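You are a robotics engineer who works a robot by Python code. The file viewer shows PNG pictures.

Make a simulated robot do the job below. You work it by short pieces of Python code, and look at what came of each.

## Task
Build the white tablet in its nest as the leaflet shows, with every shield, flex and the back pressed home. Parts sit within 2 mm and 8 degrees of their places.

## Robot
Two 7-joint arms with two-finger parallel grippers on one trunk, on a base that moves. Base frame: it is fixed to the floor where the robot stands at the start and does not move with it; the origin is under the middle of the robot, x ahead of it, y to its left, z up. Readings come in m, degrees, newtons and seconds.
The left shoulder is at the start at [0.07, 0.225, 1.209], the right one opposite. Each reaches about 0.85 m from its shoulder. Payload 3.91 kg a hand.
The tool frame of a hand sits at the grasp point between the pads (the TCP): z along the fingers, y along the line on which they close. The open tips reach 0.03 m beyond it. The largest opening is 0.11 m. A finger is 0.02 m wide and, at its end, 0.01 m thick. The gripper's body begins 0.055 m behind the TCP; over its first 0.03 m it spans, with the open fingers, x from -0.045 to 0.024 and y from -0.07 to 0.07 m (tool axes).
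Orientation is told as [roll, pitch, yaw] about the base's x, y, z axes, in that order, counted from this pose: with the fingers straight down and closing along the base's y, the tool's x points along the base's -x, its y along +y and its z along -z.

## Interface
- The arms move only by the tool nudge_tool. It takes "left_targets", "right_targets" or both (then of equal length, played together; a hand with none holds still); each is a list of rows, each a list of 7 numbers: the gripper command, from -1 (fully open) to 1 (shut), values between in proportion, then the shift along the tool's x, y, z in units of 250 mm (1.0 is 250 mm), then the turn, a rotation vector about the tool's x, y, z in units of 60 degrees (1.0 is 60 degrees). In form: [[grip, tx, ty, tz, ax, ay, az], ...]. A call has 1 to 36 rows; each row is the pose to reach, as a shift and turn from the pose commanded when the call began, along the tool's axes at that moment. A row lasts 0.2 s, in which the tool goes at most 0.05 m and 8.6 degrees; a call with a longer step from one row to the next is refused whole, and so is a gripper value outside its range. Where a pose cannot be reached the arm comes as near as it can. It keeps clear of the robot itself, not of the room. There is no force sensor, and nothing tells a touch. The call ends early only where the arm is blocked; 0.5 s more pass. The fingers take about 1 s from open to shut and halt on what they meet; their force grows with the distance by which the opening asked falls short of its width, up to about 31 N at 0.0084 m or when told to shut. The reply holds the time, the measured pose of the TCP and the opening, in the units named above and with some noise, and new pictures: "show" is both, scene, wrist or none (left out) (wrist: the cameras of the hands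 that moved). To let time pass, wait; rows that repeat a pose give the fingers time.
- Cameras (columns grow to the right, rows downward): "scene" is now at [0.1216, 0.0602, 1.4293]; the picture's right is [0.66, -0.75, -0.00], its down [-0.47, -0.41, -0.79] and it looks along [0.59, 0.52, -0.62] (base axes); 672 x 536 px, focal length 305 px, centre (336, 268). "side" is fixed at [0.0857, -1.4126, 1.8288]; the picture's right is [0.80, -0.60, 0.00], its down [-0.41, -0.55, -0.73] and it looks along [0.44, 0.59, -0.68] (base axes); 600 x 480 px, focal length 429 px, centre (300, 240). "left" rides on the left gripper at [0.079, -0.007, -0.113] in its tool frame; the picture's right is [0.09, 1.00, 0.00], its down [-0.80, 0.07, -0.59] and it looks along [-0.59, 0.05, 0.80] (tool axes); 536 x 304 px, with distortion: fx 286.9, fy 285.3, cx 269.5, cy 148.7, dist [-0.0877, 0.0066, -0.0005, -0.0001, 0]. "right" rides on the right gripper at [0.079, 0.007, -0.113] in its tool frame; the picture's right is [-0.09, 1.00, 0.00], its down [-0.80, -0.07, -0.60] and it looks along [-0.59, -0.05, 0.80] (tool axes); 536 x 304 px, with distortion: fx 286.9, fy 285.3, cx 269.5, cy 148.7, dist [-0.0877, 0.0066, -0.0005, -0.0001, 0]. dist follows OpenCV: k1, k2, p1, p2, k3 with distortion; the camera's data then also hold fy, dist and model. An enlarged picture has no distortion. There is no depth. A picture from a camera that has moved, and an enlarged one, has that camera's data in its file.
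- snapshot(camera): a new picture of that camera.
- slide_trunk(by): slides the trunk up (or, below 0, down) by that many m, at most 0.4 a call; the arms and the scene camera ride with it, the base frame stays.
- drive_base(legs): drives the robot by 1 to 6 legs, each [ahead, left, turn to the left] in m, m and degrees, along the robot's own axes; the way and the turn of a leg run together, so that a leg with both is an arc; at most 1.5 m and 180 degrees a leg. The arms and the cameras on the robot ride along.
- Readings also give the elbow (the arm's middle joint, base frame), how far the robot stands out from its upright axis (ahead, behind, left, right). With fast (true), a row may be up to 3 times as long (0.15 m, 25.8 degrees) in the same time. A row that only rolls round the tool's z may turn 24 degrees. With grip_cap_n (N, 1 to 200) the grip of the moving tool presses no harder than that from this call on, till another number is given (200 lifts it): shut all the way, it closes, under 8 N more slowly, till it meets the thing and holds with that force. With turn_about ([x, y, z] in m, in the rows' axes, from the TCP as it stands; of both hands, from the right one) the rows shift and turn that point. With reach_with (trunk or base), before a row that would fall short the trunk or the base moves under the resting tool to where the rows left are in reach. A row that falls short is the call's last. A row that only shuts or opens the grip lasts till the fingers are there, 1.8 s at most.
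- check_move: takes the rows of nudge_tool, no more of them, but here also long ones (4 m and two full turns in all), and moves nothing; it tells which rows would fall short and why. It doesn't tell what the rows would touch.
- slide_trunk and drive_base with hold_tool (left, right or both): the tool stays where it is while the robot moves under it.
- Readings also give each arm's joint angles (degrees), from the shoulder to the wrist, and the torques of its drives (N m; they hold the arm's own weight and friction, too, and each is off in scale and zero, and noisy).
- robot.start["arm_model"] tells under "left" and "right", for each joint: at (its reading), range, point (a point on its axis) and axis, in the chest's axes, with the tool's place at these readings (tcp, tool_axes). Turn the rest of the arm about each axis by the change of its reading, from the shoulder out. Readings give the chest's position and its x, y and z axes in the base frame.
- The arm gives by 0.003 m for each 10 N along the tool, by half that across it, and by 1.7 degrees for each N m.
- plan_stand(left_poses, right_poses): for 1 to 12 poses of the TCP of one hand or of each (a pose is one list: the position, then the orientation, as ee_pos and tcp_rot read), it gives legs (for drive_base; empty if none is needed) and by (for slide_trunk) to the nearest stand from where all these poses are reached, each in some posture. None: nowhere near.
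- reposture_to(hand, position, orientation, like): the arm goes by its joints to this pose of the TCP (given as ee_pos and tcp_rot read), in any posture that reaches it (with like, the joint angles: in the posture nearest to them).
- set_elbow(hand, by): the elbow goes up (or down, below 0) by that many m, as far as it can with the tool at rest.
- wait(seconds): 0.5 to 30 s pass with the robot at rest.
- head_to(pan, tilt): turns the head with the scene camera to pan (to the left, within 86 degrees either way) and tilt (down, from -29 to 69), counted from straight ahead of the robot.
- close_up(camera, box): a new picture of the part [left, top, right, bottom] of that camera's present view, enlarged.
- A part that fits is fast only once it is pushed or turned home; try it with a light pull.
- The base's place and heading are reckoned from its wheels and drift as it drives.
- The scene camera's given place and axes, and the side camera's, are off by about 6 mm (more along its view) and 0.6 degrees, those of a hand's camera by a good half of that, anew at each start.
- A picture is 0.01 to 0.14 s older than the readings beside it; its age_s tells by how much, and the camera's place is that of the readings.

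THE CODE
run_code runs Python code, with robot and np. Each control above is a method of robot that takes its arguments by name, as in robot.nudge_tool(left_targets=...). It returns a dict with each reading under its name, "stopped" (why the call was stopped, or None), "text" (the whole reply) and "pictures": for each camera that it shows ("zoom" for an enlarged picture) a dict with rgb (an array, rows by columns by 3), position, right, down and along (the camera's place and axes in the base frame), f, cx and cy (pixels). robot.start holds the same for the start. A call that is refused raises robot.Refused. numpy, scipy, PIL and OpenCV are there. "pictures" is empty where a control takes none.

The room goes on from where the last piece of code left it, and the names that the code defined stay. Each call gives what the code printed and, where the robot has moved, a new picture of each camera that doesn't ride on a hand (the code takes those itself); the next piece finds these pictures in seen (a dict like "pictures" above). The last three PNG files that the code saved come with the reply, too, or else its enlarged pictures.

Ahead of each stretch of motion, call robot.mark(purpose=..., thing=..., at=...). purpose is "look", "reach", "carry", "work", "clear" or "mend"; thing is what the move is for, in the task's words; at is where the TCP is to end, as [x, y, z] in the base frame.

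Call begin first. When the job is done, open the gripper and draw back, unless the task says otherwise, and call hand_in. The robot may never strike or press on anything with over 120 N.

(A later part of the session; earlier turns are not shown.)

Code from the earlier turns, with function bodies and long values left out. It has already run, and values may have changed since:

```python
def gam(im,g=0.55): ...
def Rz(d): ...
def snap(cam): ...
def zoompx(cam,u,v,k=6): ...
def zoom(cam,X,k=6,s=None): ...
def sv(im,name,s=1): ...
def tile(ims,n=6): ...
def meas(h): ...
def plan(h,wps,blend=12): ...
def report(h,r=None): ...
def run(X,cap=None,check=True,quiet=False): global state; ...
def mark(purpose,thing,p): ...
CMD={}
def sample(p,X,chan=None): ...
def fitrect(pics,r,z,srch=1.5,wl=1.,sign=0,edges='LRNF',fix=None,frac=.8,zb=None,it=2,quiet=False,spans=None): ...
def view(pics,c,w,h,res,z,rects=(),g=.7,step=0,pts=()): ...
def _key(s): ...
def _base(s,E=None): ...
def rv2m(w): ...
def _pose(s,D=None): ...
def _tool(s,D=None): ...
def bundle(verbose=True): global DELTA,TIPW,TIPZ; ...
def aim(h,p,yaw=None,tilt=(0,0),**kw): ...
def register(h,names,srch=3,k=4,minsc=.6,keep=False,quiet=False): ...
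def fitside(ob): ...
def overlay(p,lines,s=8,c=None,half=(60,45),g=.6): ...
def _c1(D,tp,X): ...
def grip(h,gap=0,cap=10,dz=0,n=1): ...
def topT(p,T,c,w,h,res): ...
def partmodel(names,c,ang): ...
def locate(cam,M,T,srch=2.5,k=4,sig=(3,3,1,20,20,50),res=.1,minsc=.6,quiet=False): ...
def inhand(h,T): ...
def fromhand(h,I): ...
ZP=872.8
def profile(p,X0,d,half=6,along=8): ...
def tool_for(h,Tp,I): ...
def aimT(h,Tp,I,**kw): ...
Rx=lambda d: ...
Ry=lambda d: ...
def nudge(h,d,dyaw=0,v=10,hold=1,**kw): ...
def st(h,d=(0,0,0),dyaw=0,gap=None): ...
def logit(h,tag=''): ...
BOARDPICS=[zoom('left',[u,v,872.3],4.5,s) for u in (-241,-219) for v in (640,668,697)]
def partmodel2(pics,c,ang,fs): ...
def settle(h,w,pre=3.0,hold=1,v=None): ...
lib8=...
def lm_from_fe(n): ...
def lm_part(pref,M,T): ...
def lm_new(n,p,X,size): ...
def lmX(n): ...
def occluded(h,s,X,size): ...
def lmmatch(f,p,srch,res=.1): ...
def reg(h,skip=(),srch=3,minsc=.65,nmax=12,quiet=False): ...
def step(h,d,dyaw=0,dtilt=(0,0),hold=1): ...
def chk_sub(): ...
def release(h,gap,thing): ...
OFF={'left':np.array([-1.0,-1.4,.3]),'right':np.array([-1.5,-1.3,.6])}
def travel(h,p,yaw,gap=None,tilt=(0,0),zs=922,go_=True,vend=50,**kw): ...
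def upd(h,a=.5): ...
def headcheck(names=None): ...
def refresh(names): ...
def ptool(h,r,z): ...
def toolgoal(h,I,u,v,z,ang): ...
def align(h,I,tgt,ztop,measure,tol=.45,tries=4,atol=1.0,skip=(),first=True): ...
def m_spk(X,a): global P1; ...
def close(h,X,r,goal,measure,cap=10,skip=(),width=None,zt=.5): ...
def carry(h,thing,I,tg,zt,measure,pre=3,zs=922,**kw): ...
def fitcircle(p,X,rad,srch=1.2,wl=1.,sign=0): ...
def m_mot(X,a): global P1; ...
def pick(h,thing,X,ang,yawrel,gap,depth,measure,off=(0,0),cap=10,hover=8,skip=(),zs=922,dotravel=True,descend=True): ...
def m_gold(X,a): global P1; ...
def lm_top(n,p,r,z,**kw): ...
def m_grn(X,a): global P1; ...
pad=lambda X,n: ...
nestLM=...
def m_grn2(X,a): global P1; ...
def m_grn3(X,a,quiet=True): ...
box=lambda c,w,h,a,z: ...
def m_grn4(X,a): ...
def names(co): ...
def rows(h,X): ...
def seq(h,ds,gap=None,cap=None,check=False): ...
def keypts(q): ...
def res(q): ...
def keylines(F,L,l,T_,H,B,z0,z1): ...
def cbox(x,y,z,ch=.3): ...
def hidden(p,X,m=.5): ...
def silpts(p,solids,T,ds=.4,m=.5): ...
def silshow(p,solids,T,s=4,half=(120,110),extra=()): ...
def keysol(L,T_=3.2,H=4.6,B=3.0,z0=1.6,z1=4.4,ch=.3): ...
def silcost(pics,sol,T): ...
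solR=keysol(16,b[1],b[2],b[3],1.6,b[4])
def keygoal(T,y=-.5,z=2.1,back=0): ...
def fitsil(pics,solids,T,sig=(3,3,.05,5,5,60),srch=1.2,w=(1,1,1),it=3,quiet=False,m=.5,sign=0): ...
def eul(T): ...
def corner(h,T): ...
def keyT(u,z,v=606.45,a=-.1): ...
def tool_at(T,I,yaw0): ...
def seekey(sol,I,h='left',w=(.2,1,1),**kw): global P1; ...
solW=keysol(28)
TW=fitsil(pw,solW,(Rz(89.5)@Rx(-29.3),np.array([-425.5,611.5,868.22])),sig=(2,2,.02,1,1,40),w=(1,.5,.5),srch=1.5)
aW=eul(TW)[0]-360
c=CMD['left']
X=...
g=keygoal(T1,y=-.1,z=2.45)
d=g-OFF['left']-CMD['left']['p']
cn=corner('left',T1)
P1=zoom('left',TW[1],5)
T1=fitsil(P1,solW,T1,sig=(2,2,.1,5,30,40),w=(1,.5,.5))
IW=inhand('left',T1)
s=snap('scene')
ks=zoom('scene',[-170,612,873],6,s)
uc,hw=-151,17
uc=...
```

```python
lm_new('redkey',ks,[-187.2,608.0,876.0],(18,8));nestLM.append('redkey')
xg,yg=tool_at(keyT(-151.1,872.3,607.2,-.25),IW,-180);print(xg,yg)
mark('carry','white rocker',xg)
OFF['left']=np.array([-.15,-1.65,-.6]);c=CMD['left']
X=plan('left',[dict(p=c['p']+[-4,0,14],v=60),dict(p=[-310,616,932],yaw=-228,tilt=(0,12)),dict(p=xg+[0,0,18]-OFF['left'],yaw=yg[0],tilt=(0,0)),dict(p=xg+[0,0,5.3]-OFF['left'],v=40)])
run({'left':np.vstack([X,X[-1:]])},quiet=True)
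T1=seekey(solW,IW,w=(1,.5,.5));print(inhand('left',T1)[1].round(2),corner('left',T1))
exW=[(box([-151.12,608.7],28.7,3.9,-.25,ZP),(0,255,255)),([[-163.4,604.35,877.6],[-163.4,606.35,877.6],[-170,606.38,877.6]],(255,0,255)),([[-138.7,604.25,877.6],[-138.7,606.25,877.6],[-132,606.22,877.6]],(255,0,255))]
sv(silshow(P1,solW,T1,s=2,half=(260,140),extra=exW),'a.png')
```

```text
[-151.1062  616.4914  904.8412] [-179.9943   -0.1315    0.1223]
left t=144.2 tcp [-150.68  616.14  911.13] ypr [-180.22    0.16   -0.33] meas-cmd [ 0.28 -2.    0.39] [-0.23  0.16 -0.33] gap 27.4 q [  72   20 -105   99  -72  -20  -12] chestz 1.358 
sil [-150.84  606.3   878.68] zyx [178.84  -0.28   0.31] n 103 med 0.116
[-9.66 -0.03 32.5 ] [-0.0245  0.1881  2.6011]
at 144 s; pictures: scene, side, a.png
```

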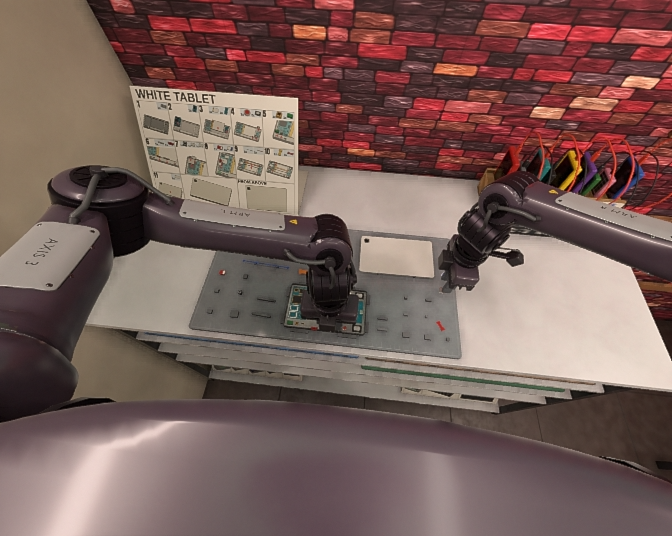

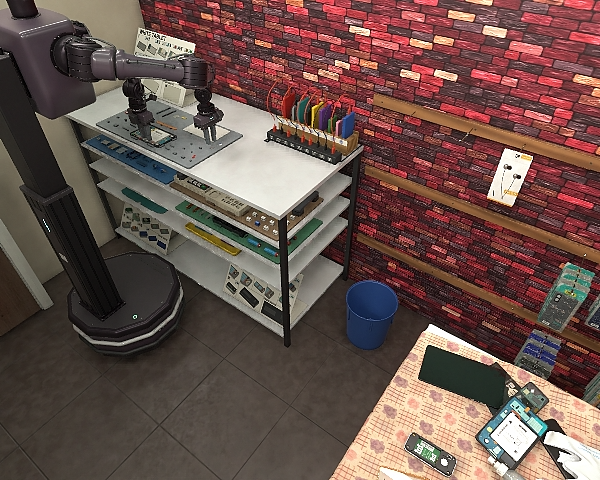

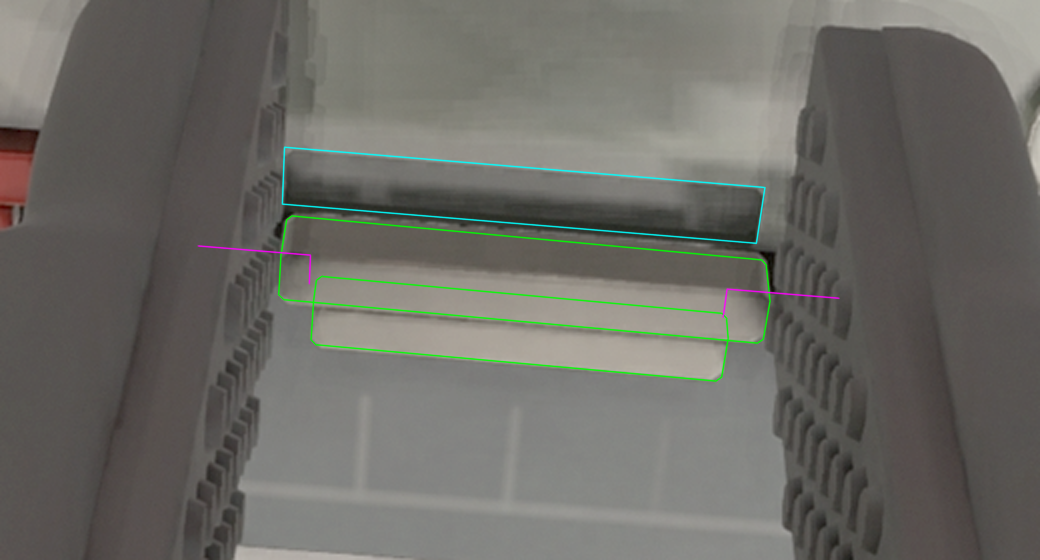

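```python
IW=(IW[0],np.array([-9.58,-.05,32.5]))
def seeW():
    global P1
    reg('left',quiet=True);upd('left');report('left');T=fromhand('left',IW);P1=zoom('left',T[1]+[0,0,2],5)
    print('pred',T[1].round(2),eul(T).round(2));T=fitsil(P1,solW,T,sig=(.3,.3,.1,15,2,3),w=(1,.5,.5),srch=.6);sv(silshow(P1,solW,T,s=2,half=(260,140),extra=exW),'a.png');return T
seq('left',[[-.1,.85,-.8],[-.1,.85,-2.4],[-.1,.85,-2.4]])
T1=seeW()
```

```text
left t=144.9 tcp [-151.08  617.56  908.01] ypr [-180.25    0.14   -0.29] meas-cmd [-0.02 -1.43 -0.34] [-0.26  0.14 -0.29] gap 27.4 q [  71   20 -105   99  -71  -20  -13] chestz 1.358 
pred [-151.25  607.82  875.56] [179.49  -0.27   0.42]
sil [-151.26  607.9   875.59] zyx [179.48  -0.26   0.35] n 140 med 0.163
at 145 s; pictures: scene, side, a.png
```

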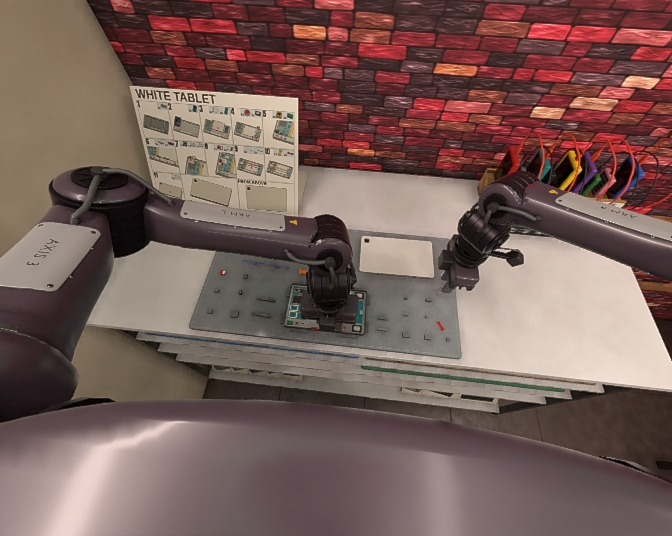

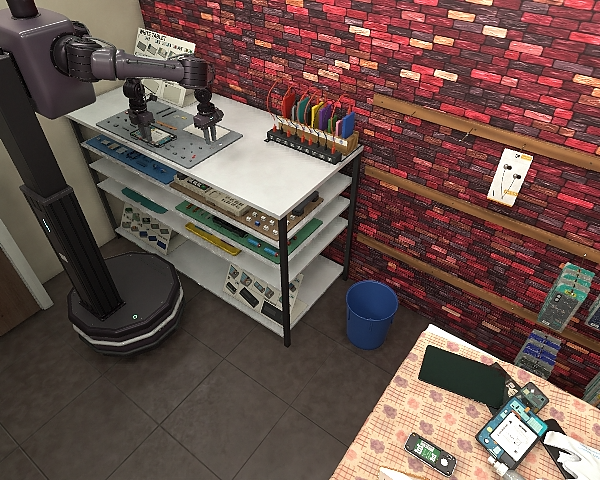

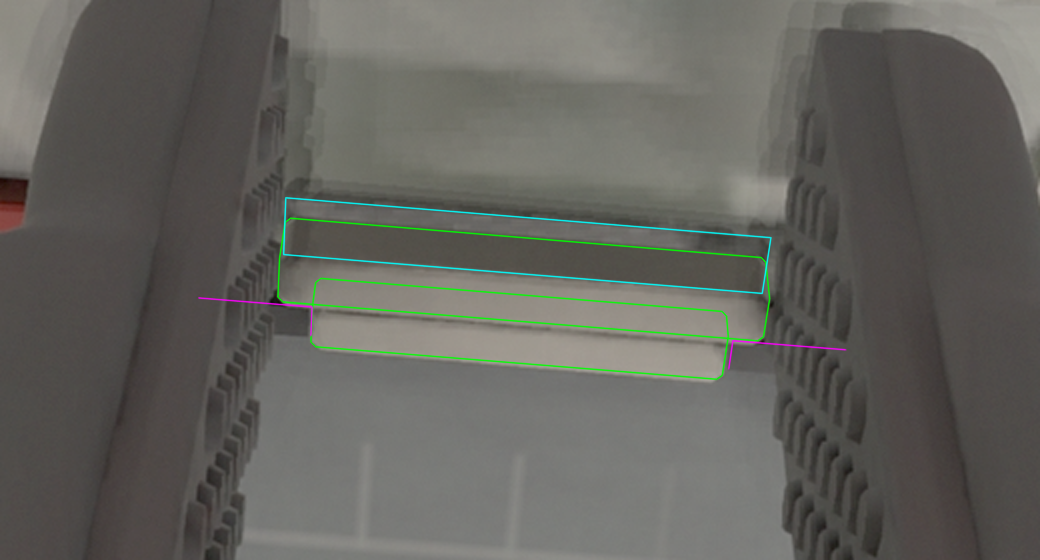

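```python
seq('left',[[.1,-.4,-1.3],[.1,-.45,-2.8],[.1,-.45,-2.8]])
T1=seeW()
```

```text
left t=145.6 tcp [-151.06  616.85  905.43] ypr [-180.22    0.15   -0.2 ] meas-cmd [-0.1  -1.69 -0.11] [-0.23  0.15 -0.2 ] gap 27.4 q [  71   20 -105   98  -71  -21  -13] chestz 1.358 
pred [-151.23  607.16  872.96] [179.52  -0.28   0.32]
sil [-151.22  606.97  872.96] zyx [179.5   -0.28   0.14] n 102 med 0.035
at 146 s; pictures: scene, side, a.png
```

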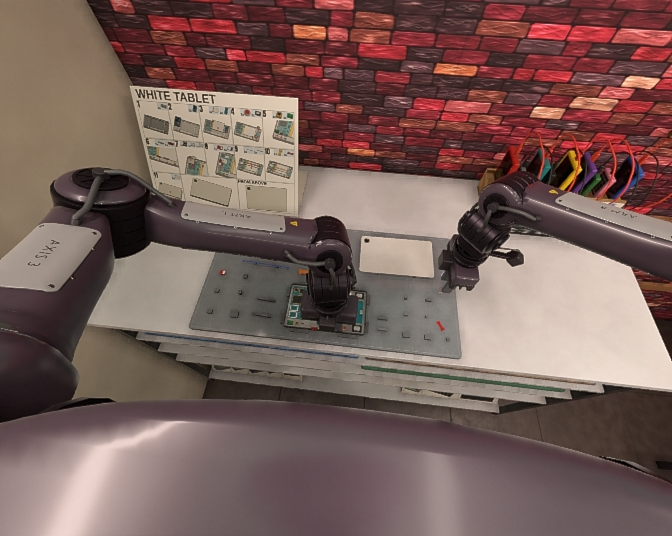

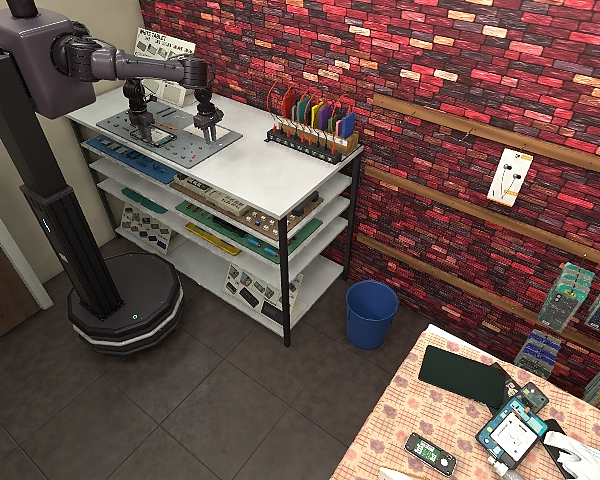

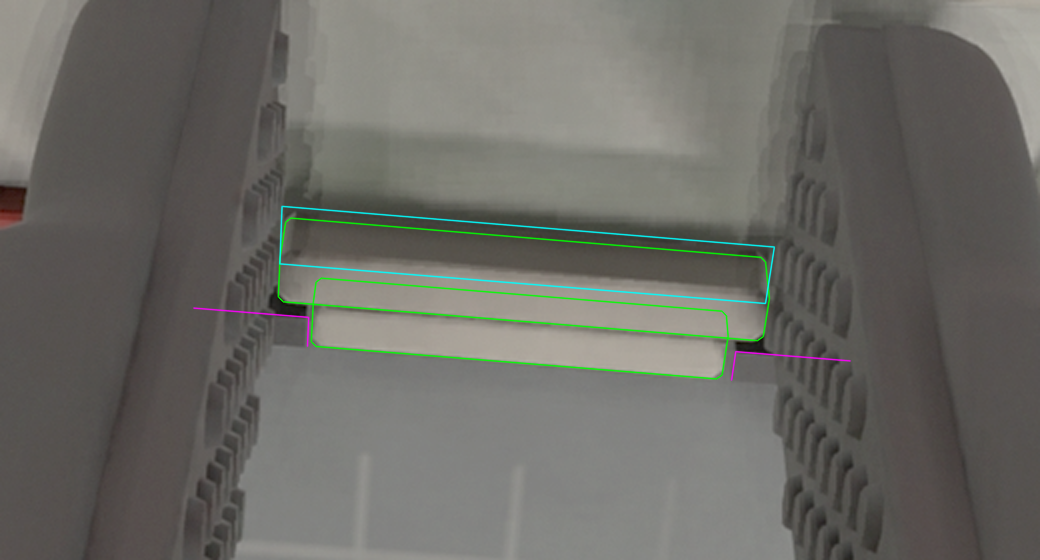

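```python
step('left',[0,0,-1.15])
T1=seeW()
```

```text
left t=146.2 tcp [-150.2   616.2   904.51] ypr [-180.28    0.08   -0.23] meas-cmd [ 0.75 -2.34  0.12] [-0.29  0.08 -0.23] gap 27.4 q [  71   20 -105   98  -71  -21  -13] chestz 1.358 
pred [-150.35  606.49  872.05] [179.46  -0.21   0.36]
sil [-150.6   606.45  872.09] zyx [179.45  -0.21   0.25] n 123 med 0.094
at 147 s; pictures: scene, side, a.png
```

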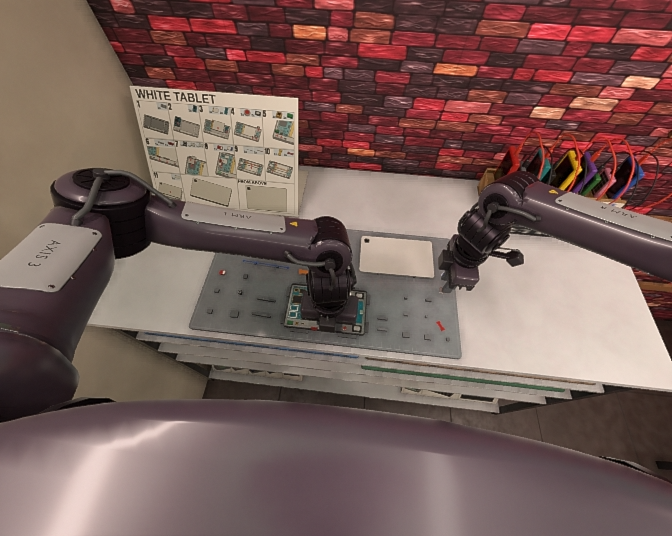

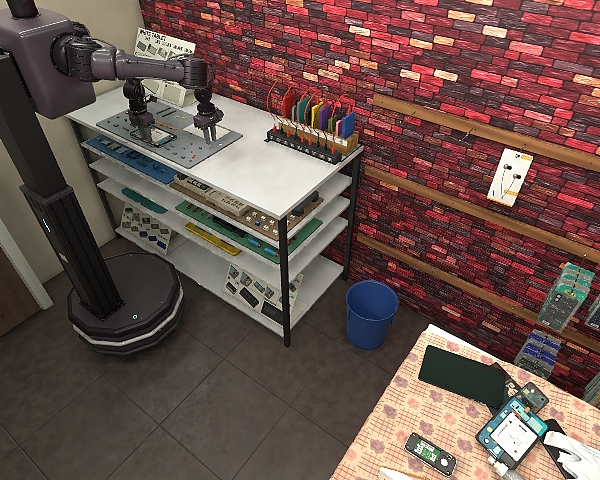

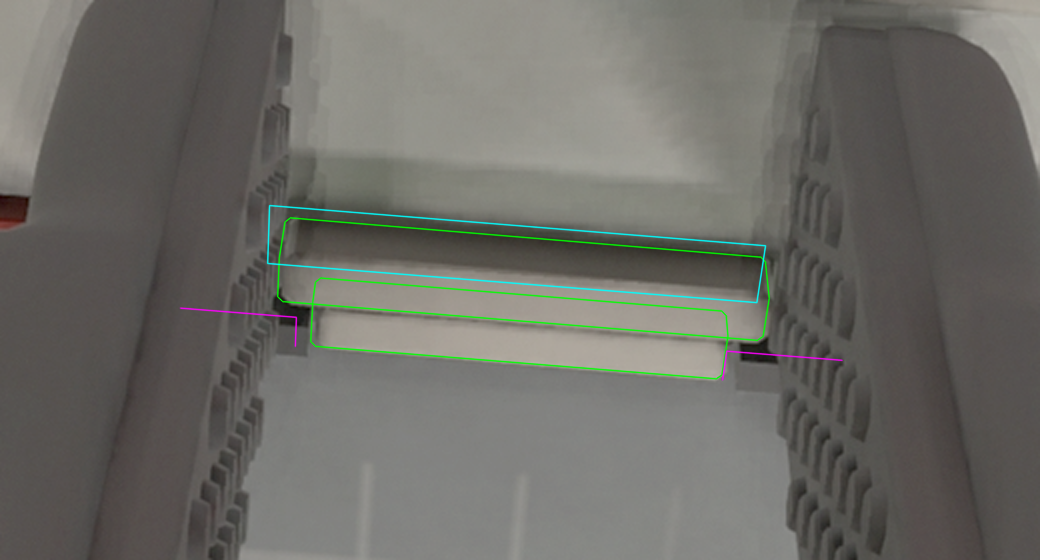

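```python
release('left',31.2,'white rocker')
reg('left');report('left');P1=zoom('left',[-151,607,874],5)
sv(silshow(P1,solW,keyT(-151.1,871.3,607.1,-.25),s=2,half=(260,140),extra=exW),'a.png');sv(gam(snap('left').rgb),'b.png',2)
```

```text
reg [ 0.46 -0.13  0.1  -0.02 -0.03  0.03] sd [0.1  0.5  0.65] {'tk-155': 0.0, 'batf3': 0.67, 'batf2': 0.62, 'spk2': 0.67, 'nconn': 0.58, 'mconn4': 0.64, 'subf1': 0.66, 'goldin': 0.69, 'subf0': 0.73, 'subf3': 0.43, 'grn': 0.23, 'mslots': 0.55}
left t=147.3 tcp [-151.58  616.89  903.49] ypr [-180.25    0.16   -0.36] meas-cmd [-0.62 -1.66 -0.91] [-0.25  0.16 -0.36] gap 31.5 q [  71   20 -105   98  -71  -21  -13] chestz 1.358
at 148 s; pictures: scene, side, a.png, b.png
```

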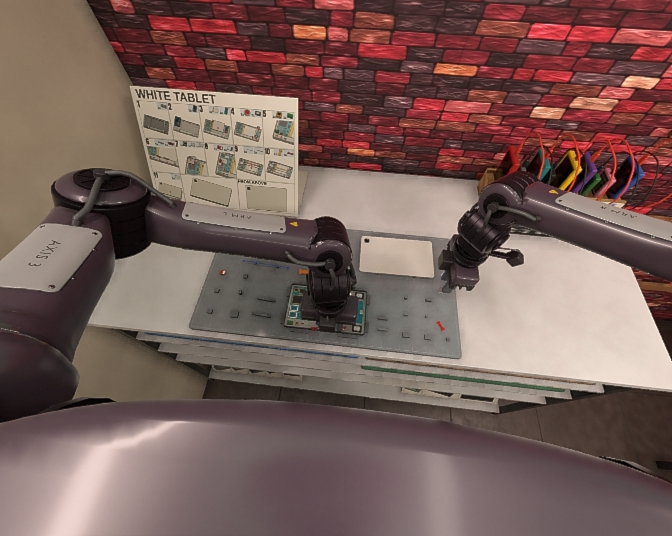

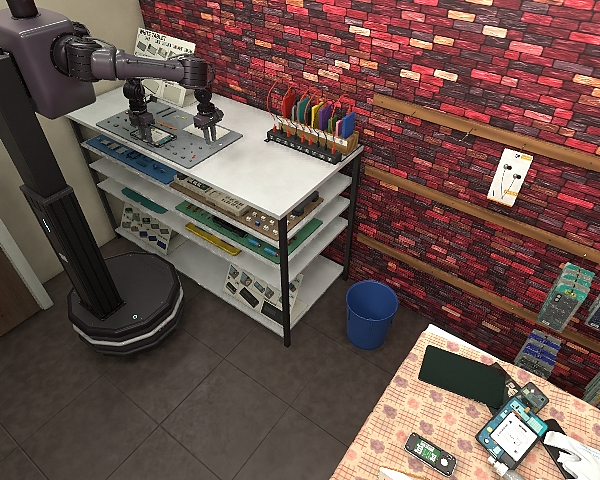

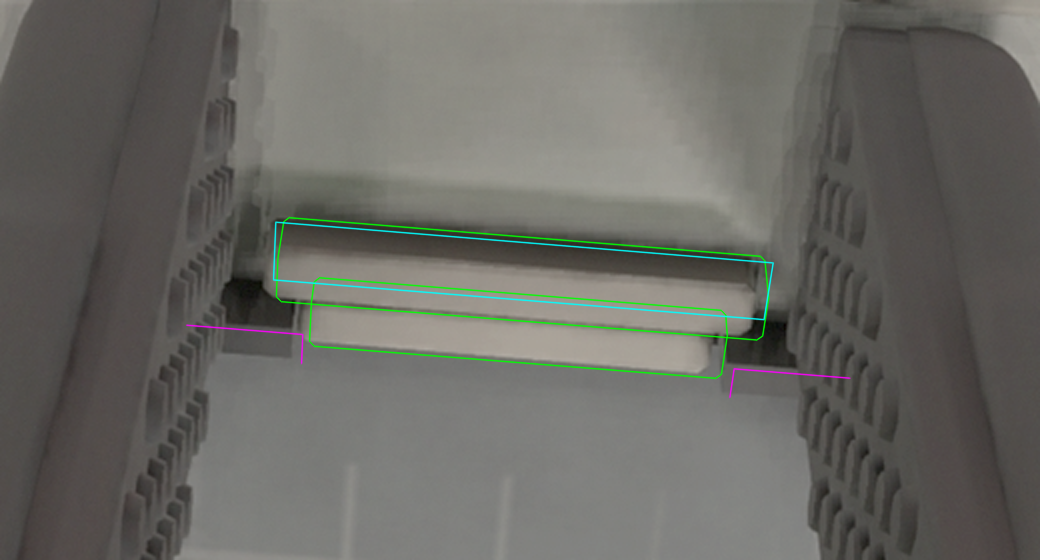

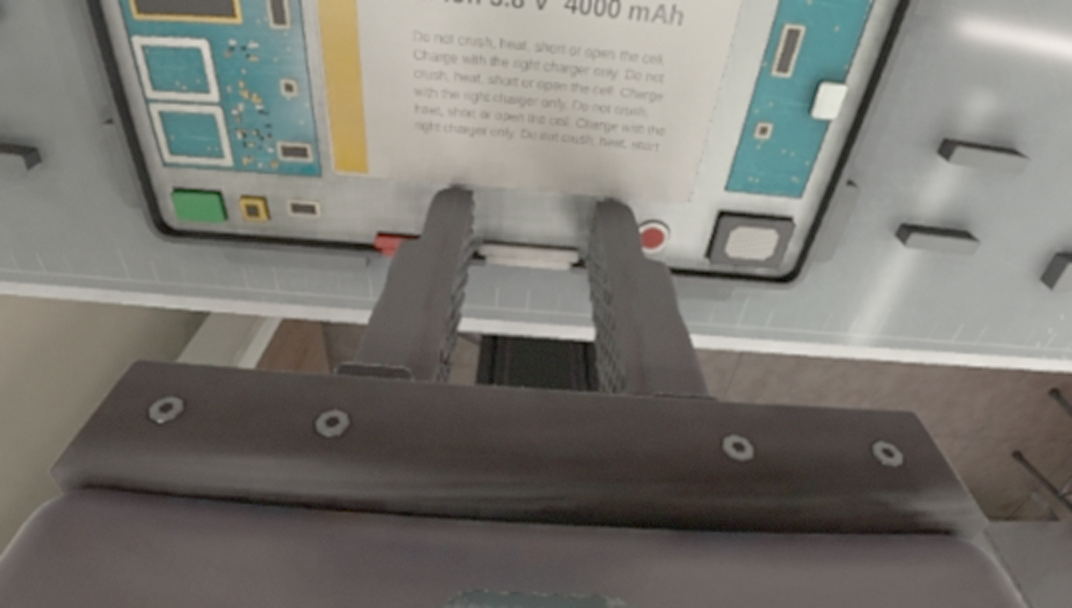

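```python
reg('right');report('right')
SS=np.array([117,741.6,869.5]);ps=zoom('right',SS,6);sv(gam(ps.rgb),'a.png',2)
s=snap('scene');q=zoompx('scene',196,164,12);sv(q.rgb,'b.png',1.5)
print(type(BOARDPICS),[(p.cam,p.pose()[1].round()) for p in BOARDPICS] if isinstance(BOARDPICS,list) else BOARDPICS.keys())
pb=zoom('left',[-237,680,872.3],6);sv(pb.rgb,'c.png',2)
```

```text
reg [ 0.77  0.68  0.57 -0.63  0.14 -1.54] sd [0.11 0.15 0.17] {'bcard': 0.04, 'tk115': 0.02, 'tk80': 0.01, 'tk40': 0.02}
right t=147.3 tcp [116.91 743.44 925.17] ypr [87.91 -0.16 -0.31] meas-cmd [-1.44 -0.42  1.06] [-0.09 -0.16 -0.31] gap 22.5 q [  75   43 -100   85  -69   -9   44] chestz 1.358 
<class 'list'> [('left', array([-307.,  658., 1017.])), ('left', array([-307.,  658., 1017.])), ('left', array([-307.,  658., 1017.])), ('left', array([-307.,  658., 1017.])), ('left', array([-307.,  658., 1017.])), ('left', array([-307.,  658., 1017.]))]
at 148 s; pictures: a.png, b.png, c.png
```

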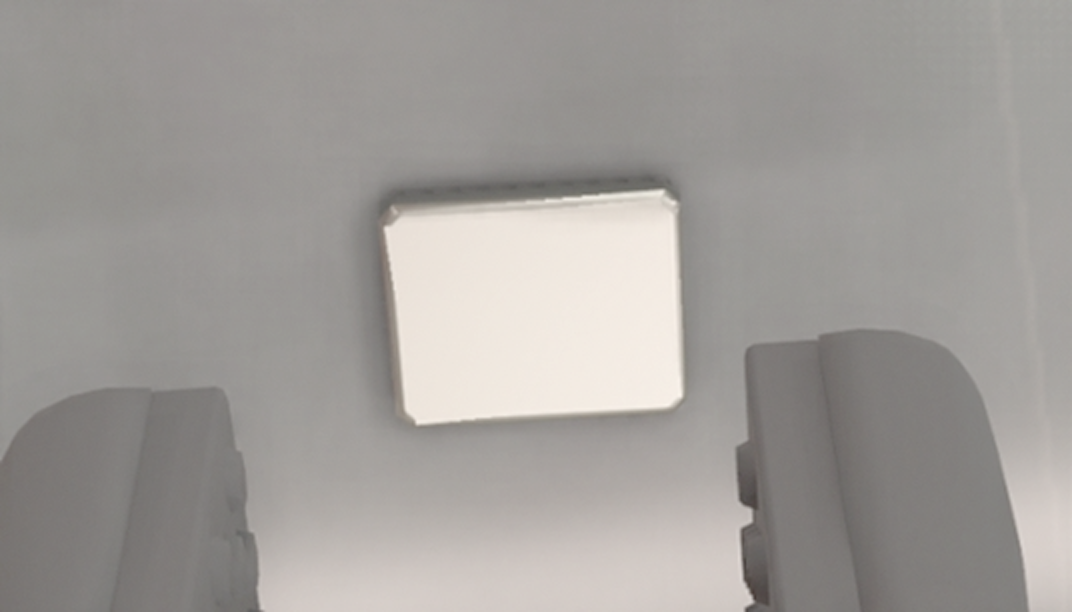

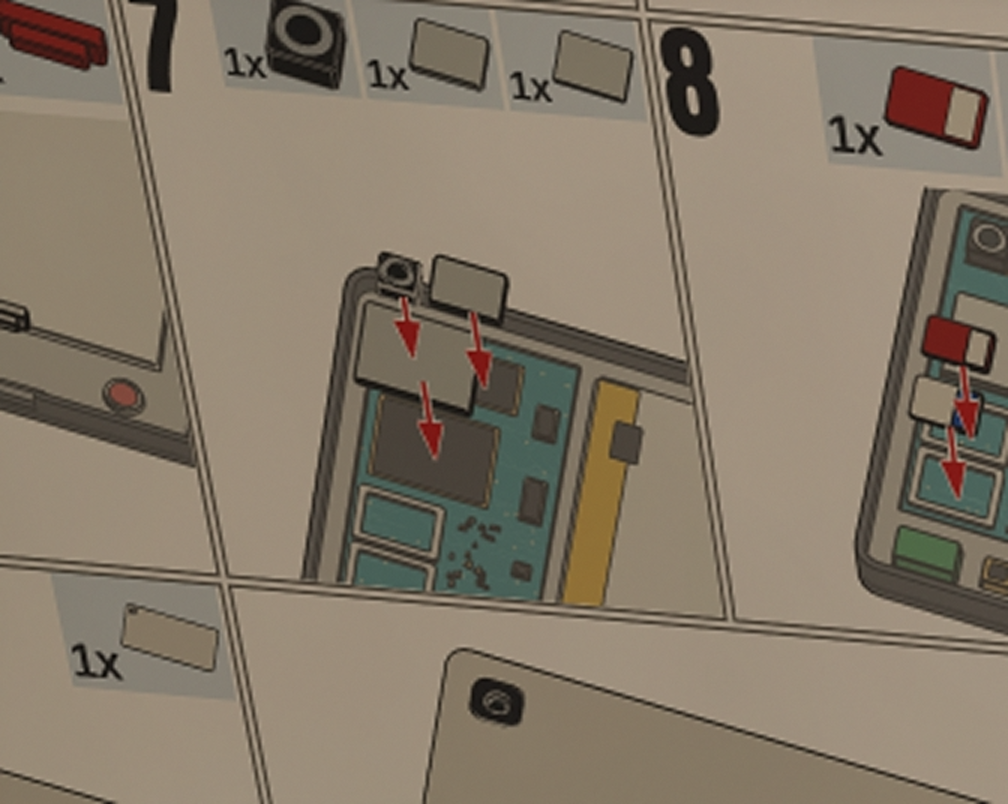

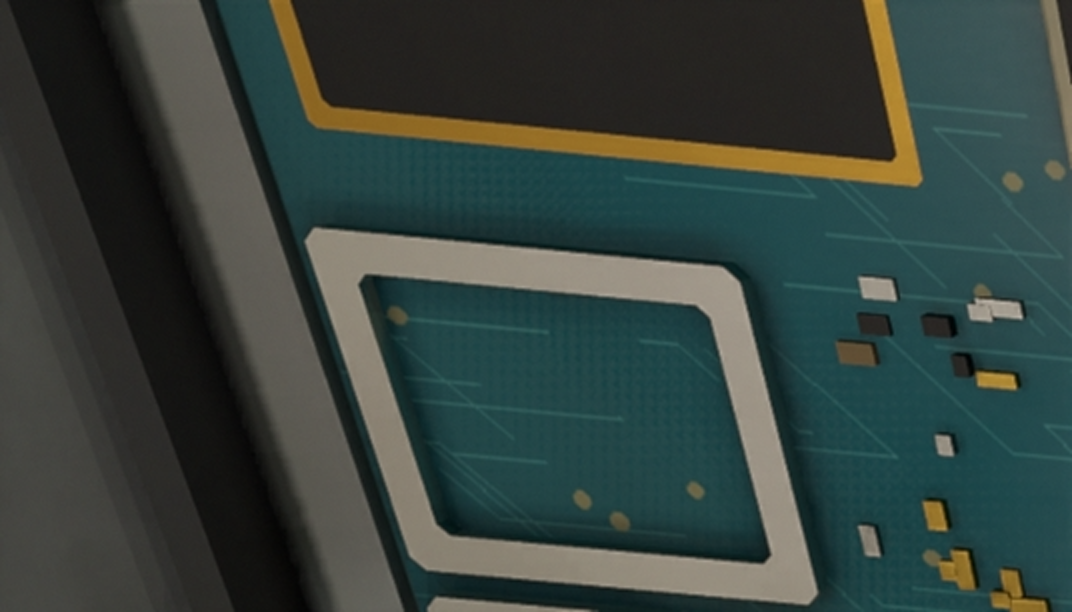

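```python
rS=fitrect(ps,[117,741.6,13,16,-3.8],869.4,1.2,zb=868.3,frac=.7)
pB=zoom('scene',[-220.7,845,869.5],6,s);rB=fitrect(pB,[-220.7,845,22.5,27,-17],869.4,2,zb=868.3,frac=.7)
sv(tile([view(ps,rS[:2],36,36,.06,869.4,rects=[rS]),view(pB,rB[:2],36,36,.06,869.4,rects=[rB])],2),'a.png')
# make the registration prefer the consensus of the landmarks
src8=lib8[lib8.index('def reg('):].replace("loss='cauchy' if it else 'soft_l1',f_scale=1.5)","loss='cauchy' if it else 'linear',f_scale=2.0)").replace("    if not quiet: print('reg'","    if not quiet or np.median(np.linalg.norm(r,axis=1))>.25 or len(ob)<2: print('reg'")
exec(src8);MAT=('tk','tick','blk','oflex','coax','yflex','shL','rcard','camring','bcard','bump','rflex')
```

```text
rect [116.63 741.51  12.12  15.27  -2.99] res {'F': (10, 0.02), 'L': (10, 0.02), 'N': (10, 0.01), 'R': (10, 0.01)}
rect [-220.58  845.86   20.91   25.32  -25.87] res {'F': (8, 0.41), 'L': (4, 0.17), 'N': (6, 0.18), 'R': (7, 0.44)}
at 148 s; pictures: a.png
```

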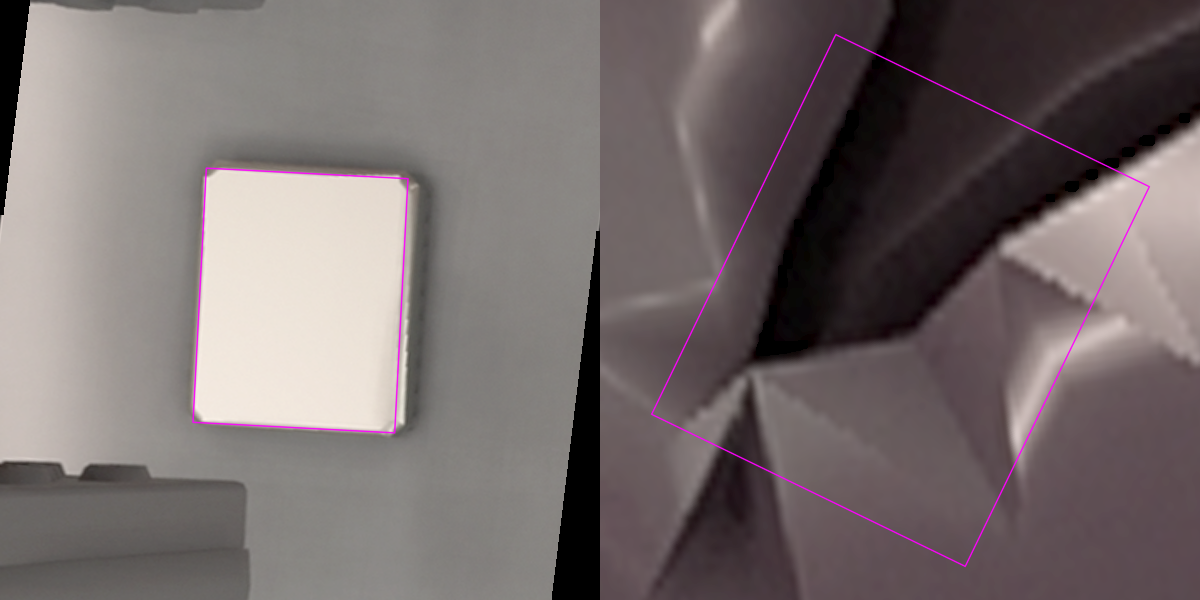

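```python
OFF['right']=np.array([-1.4,-.8,1.0]);OFF['left']=np.array([-.3,-1.6,0])
BS=np.array([-220.7,845,869.4])
mark('reach','big shield',[BS[0],BS[1],898.3])
XL=travel('left',[BS[0],BS[1],906],-197,30,go_=False)
XR=plan('right',[dict(p=np.array([116.9,741.5,903])-OFF['right'],yaw=87,v=30),dict(p=np.array([116.9,741.5,898.5])-OFF['right'],v=15)])
run({'left':XL,'right':XR},quiet=True)
headcheck(nestLM)
reg('left',skip=('shL',));report('left');reg('right');report('right')
P1=zoom('left',BS,5);rB=fitrect(P1,[-220.7,845,21.5,26,-17],869.4,2,frac=.7)
ps=zoom('right',SS,6);rS=fitrect(ps,[116.9,741.5,12.2,15.2,-3],869.4,1.2,frac=.7)
sv(tile([view(ps,rS[:2],36,36,.06,869.4,rects=[rS]),view(P1,rB[:2],36,36,.06,869.4,rects=[rB])],2),'a.png');sv(P1.rgb,'b.png',2)
```

```text
{'nconn': (0.95, (-0.0, -0.0)), 'batf0': (0.97, (0.0, 0.0)), 'batf1': (0.98, (0.1, -0.1)), 'batf2': (0.91, (0.0, -0.0)), 'batf3': (0.92, (0.0, -0.0)), 'batf4': (0.98, (0.0, -0.0)), 'mchipS': (0.96, (0.0, -0.0)), 'mconn1': (0.93, (0.0, -0.0)), 'mconn2': (0.85, (0.0, -0.0)), 'mconn4': (0.7, (-0.0, -0.0)), 'mslots': (0.88, (0.0, -0.0)), 'mchipL': (0.94, (0.0, -0.0)), 'subf0': (0.91, (0.0, -0.0)), 'subf1': (0.85, (0.0, -0.0)), 'subf2': (0.94, (0.0, -0.0)), 'subf3': (0.8, (0.1, -0.0)), 'spk1': (0.98, (0.0, -0.0)), 'spk2': (0.94, (0.1, -0.0)), 'mot': (0.73, (0.0, -0.1)), 'blkA': (0.96, (0.1, -0.0)), 'blkB': (0.98, (0.1, -0.0)), 'goldin': (0.88, (0.0, 0.0)), 'grn': (0.94, (0.1, -0.1)), 'redkey': (0.9, (0.0, 0.0))}
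reg [-0.06  0.78 -0.29  0.04  0.03  0.06] sd [0.15 0.35 0.79] {'yflex': 0.01}
left t=152.3 tcp [-220.7   844.6   905.97] ypr [-197.25   -0.24   -0.17] meas-cmd [-0.3  -2.   -0.03] [-0.25 -0.24 -0.17] gap 34.7 q [  78    7 -111   44  -65    7  -67] chestz 1.357 
reg [ 0.07  0.58 -0.69  0.25 -0.06 -0.02] sd [0.49 0.6  0.6 ] {'tk80': 0.0}
right t=152.3 tcp [118.85 742.74 898.38] ypr [86.84  0.07 -0.05] meas-cmd [0.55 0.44 0.88] [-0.16  0.07 -0.05] gap 22.5 q [  72   42 -101   83  -66  -10   43] chestz 1.357 
rect [-219.84  846.34   22.12   27.76  -19.59] res {'F': (10, 0.01), 'L': (6, 0.27), 'N': (9, 0.12), 'R': (8, 0.4)}
rect [116.99 741.83  12.62  15.16  -3.03] res {'F': (10, 0.02), 'L': (10, 0.02), 'N': (10, 0.02), 'R': (9, 0.0)}
at 153 s; pictures: scene, side, a.png, b.png
```

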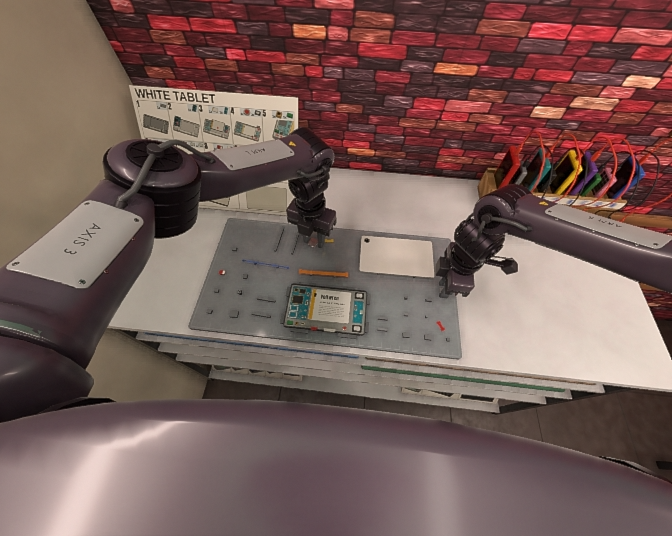

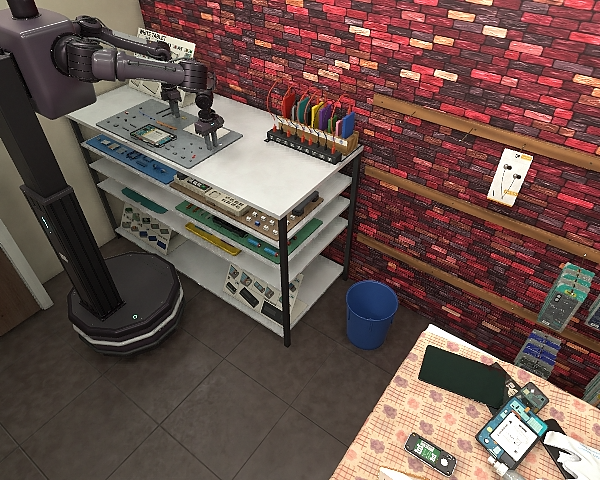

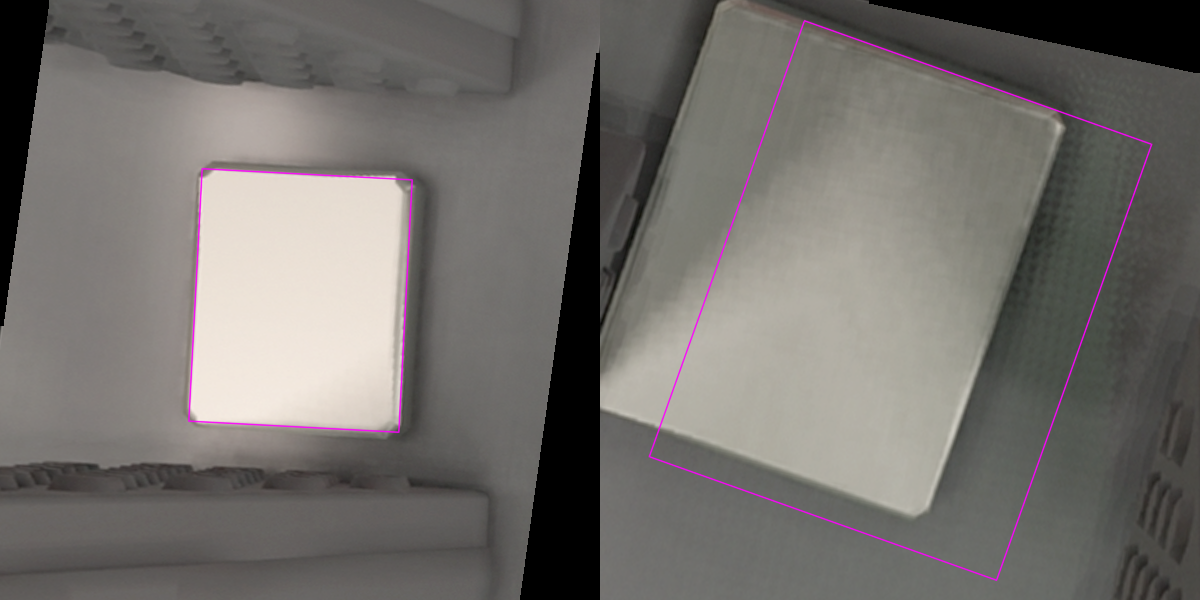

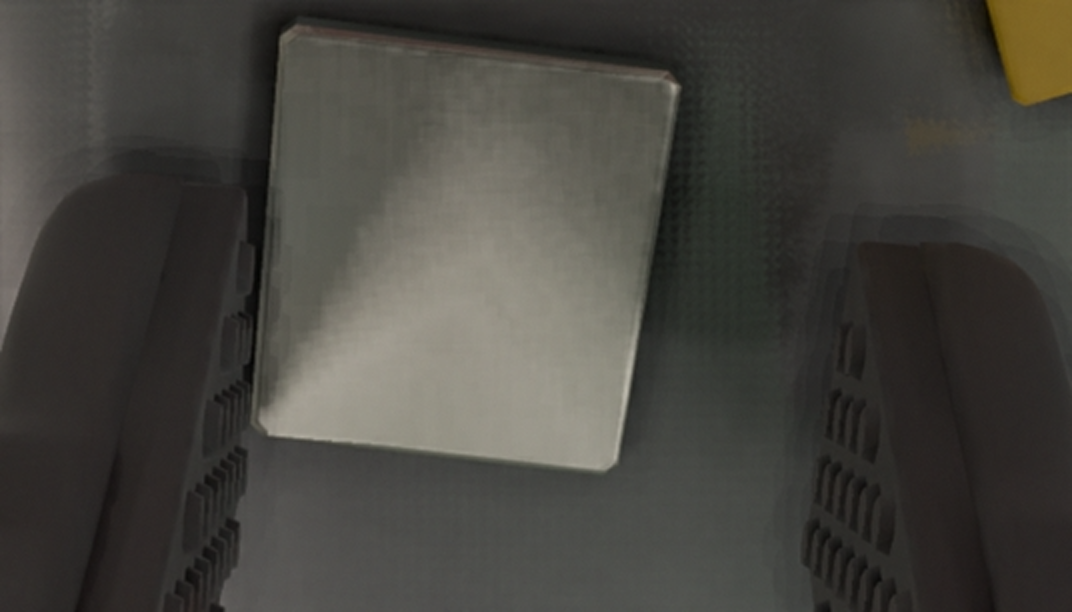

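```python
rB=fitrect(P1,[-224.6,849,21.5,26,-19.5],869.4,1.8,zb=868.3,frac=.7)
def m_big(X,a,z=None):
    global P1
    P1=zoom('left',X,5);return fitrect(P1,[X[0],X[1],rB[2],rB[3],a],X[2],1.0,zb=X[2]-1.1,frac=.7,quiet=True)
sv(view(P1,rB[:2],40,40,.06,869.4,rects=[rB]),'b.png')
upd('left');goalB=np.r_[rB[:2],898.35];mark('reach','big shield',goalB)
w=dict(p=goalB-OFF['left'],yaw=-180+rB[4]+.2,gap=30)
settle('left',w,pre=4,hold=1)
reg('left',skip=('shL',),quiet=True);report('left');r=m_big(np.r_[rB[:2],869.4],rB[4]);print(r,inhand('left',(Rz(r[4]),np.r_[r[:2],869.4]))[1])
sv(P1.rgb,'a.png',2)
```

```text
rect [-224.54  848.77   22.09   25.39  -19.69] res {'F': (10, 0.01), 'L': (10, 0.01), 'N': (10, 0.03), 'R': (10, 0.01)}
reg [ 0.34  0.22 -0.06  0.01 -0.01  0.01] sd [0.14 0.36 0.72] {'yflex': 0.0}
left t=153.9 tcp [-224.17  848.35  897.83] ypr [-199.66   -0.15   -0.37] meas-cmd [ 0.07 -2.21 -0.53] [-0.17 -0.15 -0.37] gap 31.5 q [  77    5 -113   39  -65   10  -71] chestz 1.357 
[-224.0915  847.9298   22.1805   25.3638  -19.5808] [-0.6671 -0.0764 29.5839]
at 154 s; pictures: scene, side, b.png, a.png
```

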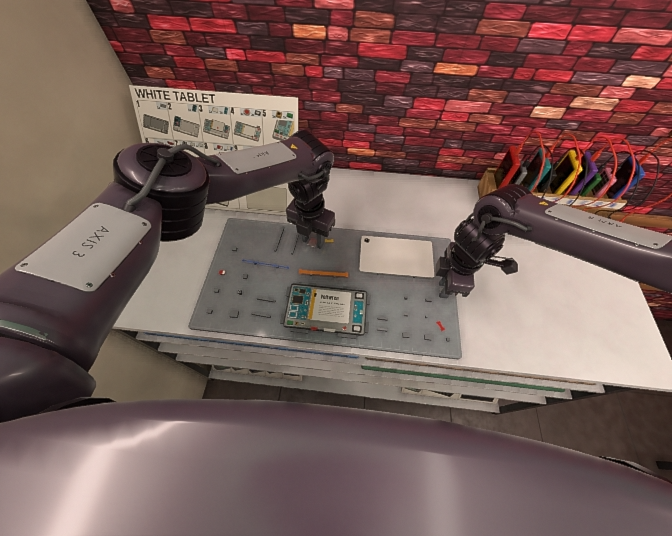

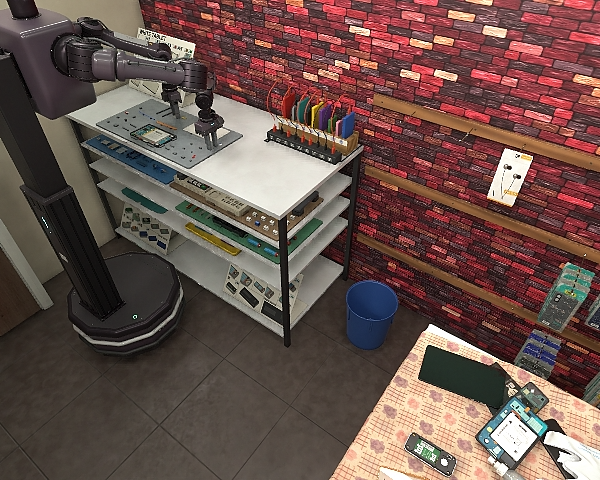

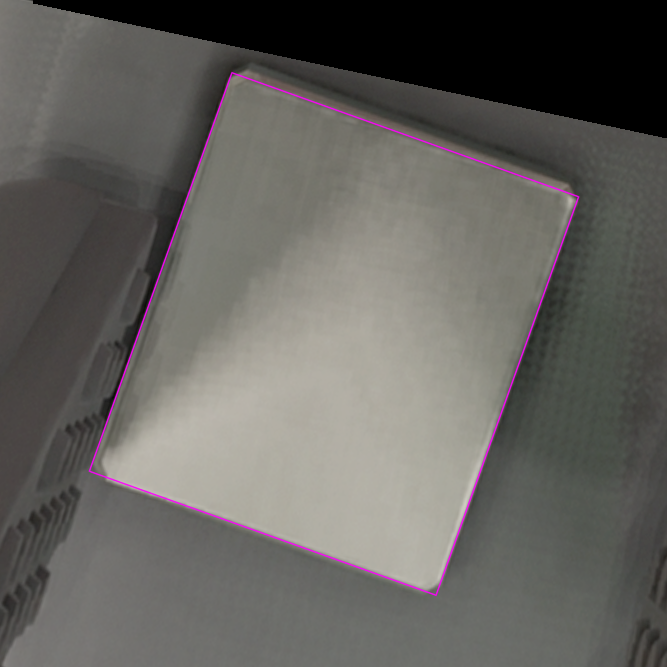

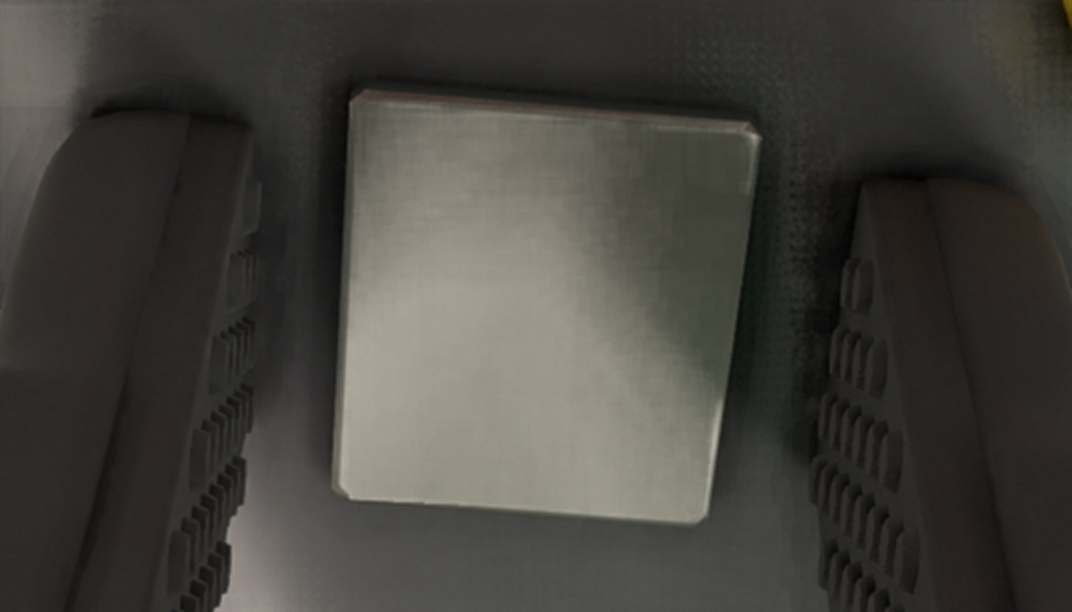

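```python
def m_sml(X,a):
    global P1
    P1=zoom('right',X,6);return fitrect(P1,[X[0],X[1],12.2,15.2,a],X[2],.7,frac=.7,quiet=True,sign=1)
run({'left':np.array([st('left',gap=0)]),'right':np.array([st('right',gap=0)])},10,check=False,quiet=True)
reg('left',skip=('shL',),quiet=True);report('left');r=m_big(np.r_[meas('left')[0][:2],869.4],rB[4]);IB=inhand('left',(Rz(r[4]),np.r_[r[:2],869.4]));print(r,IB[1]);a1=P1.rgb
reg('right',quiet=True);report('right');r=fitrect(zoom('right',SS,6),[117,meas('right')[0][1],12.2,15.2,-3],869.4,1.2,frac=.7,sign=1);r=m_sml(np.r_[r[:2],869.4],r[4]);IS=inhand('right',(Rz(r[4]),np.r_[r[:2],869.4]));print(r,IS[1])
sv(np.vstack([a1,P1.rgb]),'a.png',1.6)
s=snap('scene');pb=zoom('scene',[-235,680,872.3],6,s)
padB=fitrect(pb,[-237.1,676.6,27,23,-.3],872.35,1.0,frac=.7,sign=1);padS=fitrect(pb,[-229.5,701.6,16.6,13.6,-.3],872.35,.9,frac=.7,sign=1);padC=fitrect(pb,[-245.2,701.6,10,10,-.3],872.35,.9,frac=.7,sign=1)
sv(view(pb,(-232,686),56,56,.06,872.35,rects=[padB,padS,padC],step=5),'b.png')
```

```text
reg [ 0.22  0.4  -0.15  0.02  0.    0.03] sd [0.14 0.36 0.74] {'yflex': 0.0}
left t=156.8 tcp [-223.97  848.51  898.7 ] ypr [-199.56    0.01   -0.25] meas-cmd [ 0.26 -2.06  0.33] [-0.07  0.01 -0.25] gap 21.2 q [  77    5 -113   40  -64    9  -70] chestz 1.357 
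[-223.9984  848.3551   22.0149   25.3413  -19.5175] [-0.0242  0.0297 29.2963]
right t=156.8 tcp [117.87 742.53 897.97] ypr [86.95 -0.23 -0.34] meas-cmd [-0.43  0.23  0.47] [-0.05 -0.23 -0.34] gap 15.4 q [  72   42 -101   82  -66  -10   43] chestz 1.357 
rect [116.4  742.5   12.67  15.22  -3.25] res {'F': (10, 0.03), 'L': (10, 0.07), 'N': (10, 0.04), 'R': (10, 0.01)}
[116.3929 742.5081  12.6622  15.2207  -3.3372] [-1.302  -0.0189 28.5757]
rect [-236.96  676.58   26.96   22.95   -0.07] res {'F': (9, 0.08), 'L': (10, 0.03), 'N': (10, 0.06), 'R': (10, 0.02)}
rect [-228.88  701.99   16.94   13.98   -0.2 ] res {'L': (10, 0.04), 'N': (9, 0.05), 'R': (10, 0.08)}
rect [-244.88  701.61    9.95    9.97    0.12] res {'F': (10, 0.06), 'L': (10, 0.06), 'N': (10, 0.08), 'R': (10, 0.04)}
at 157 s; pictures: scene, side, a.png, b.png
```

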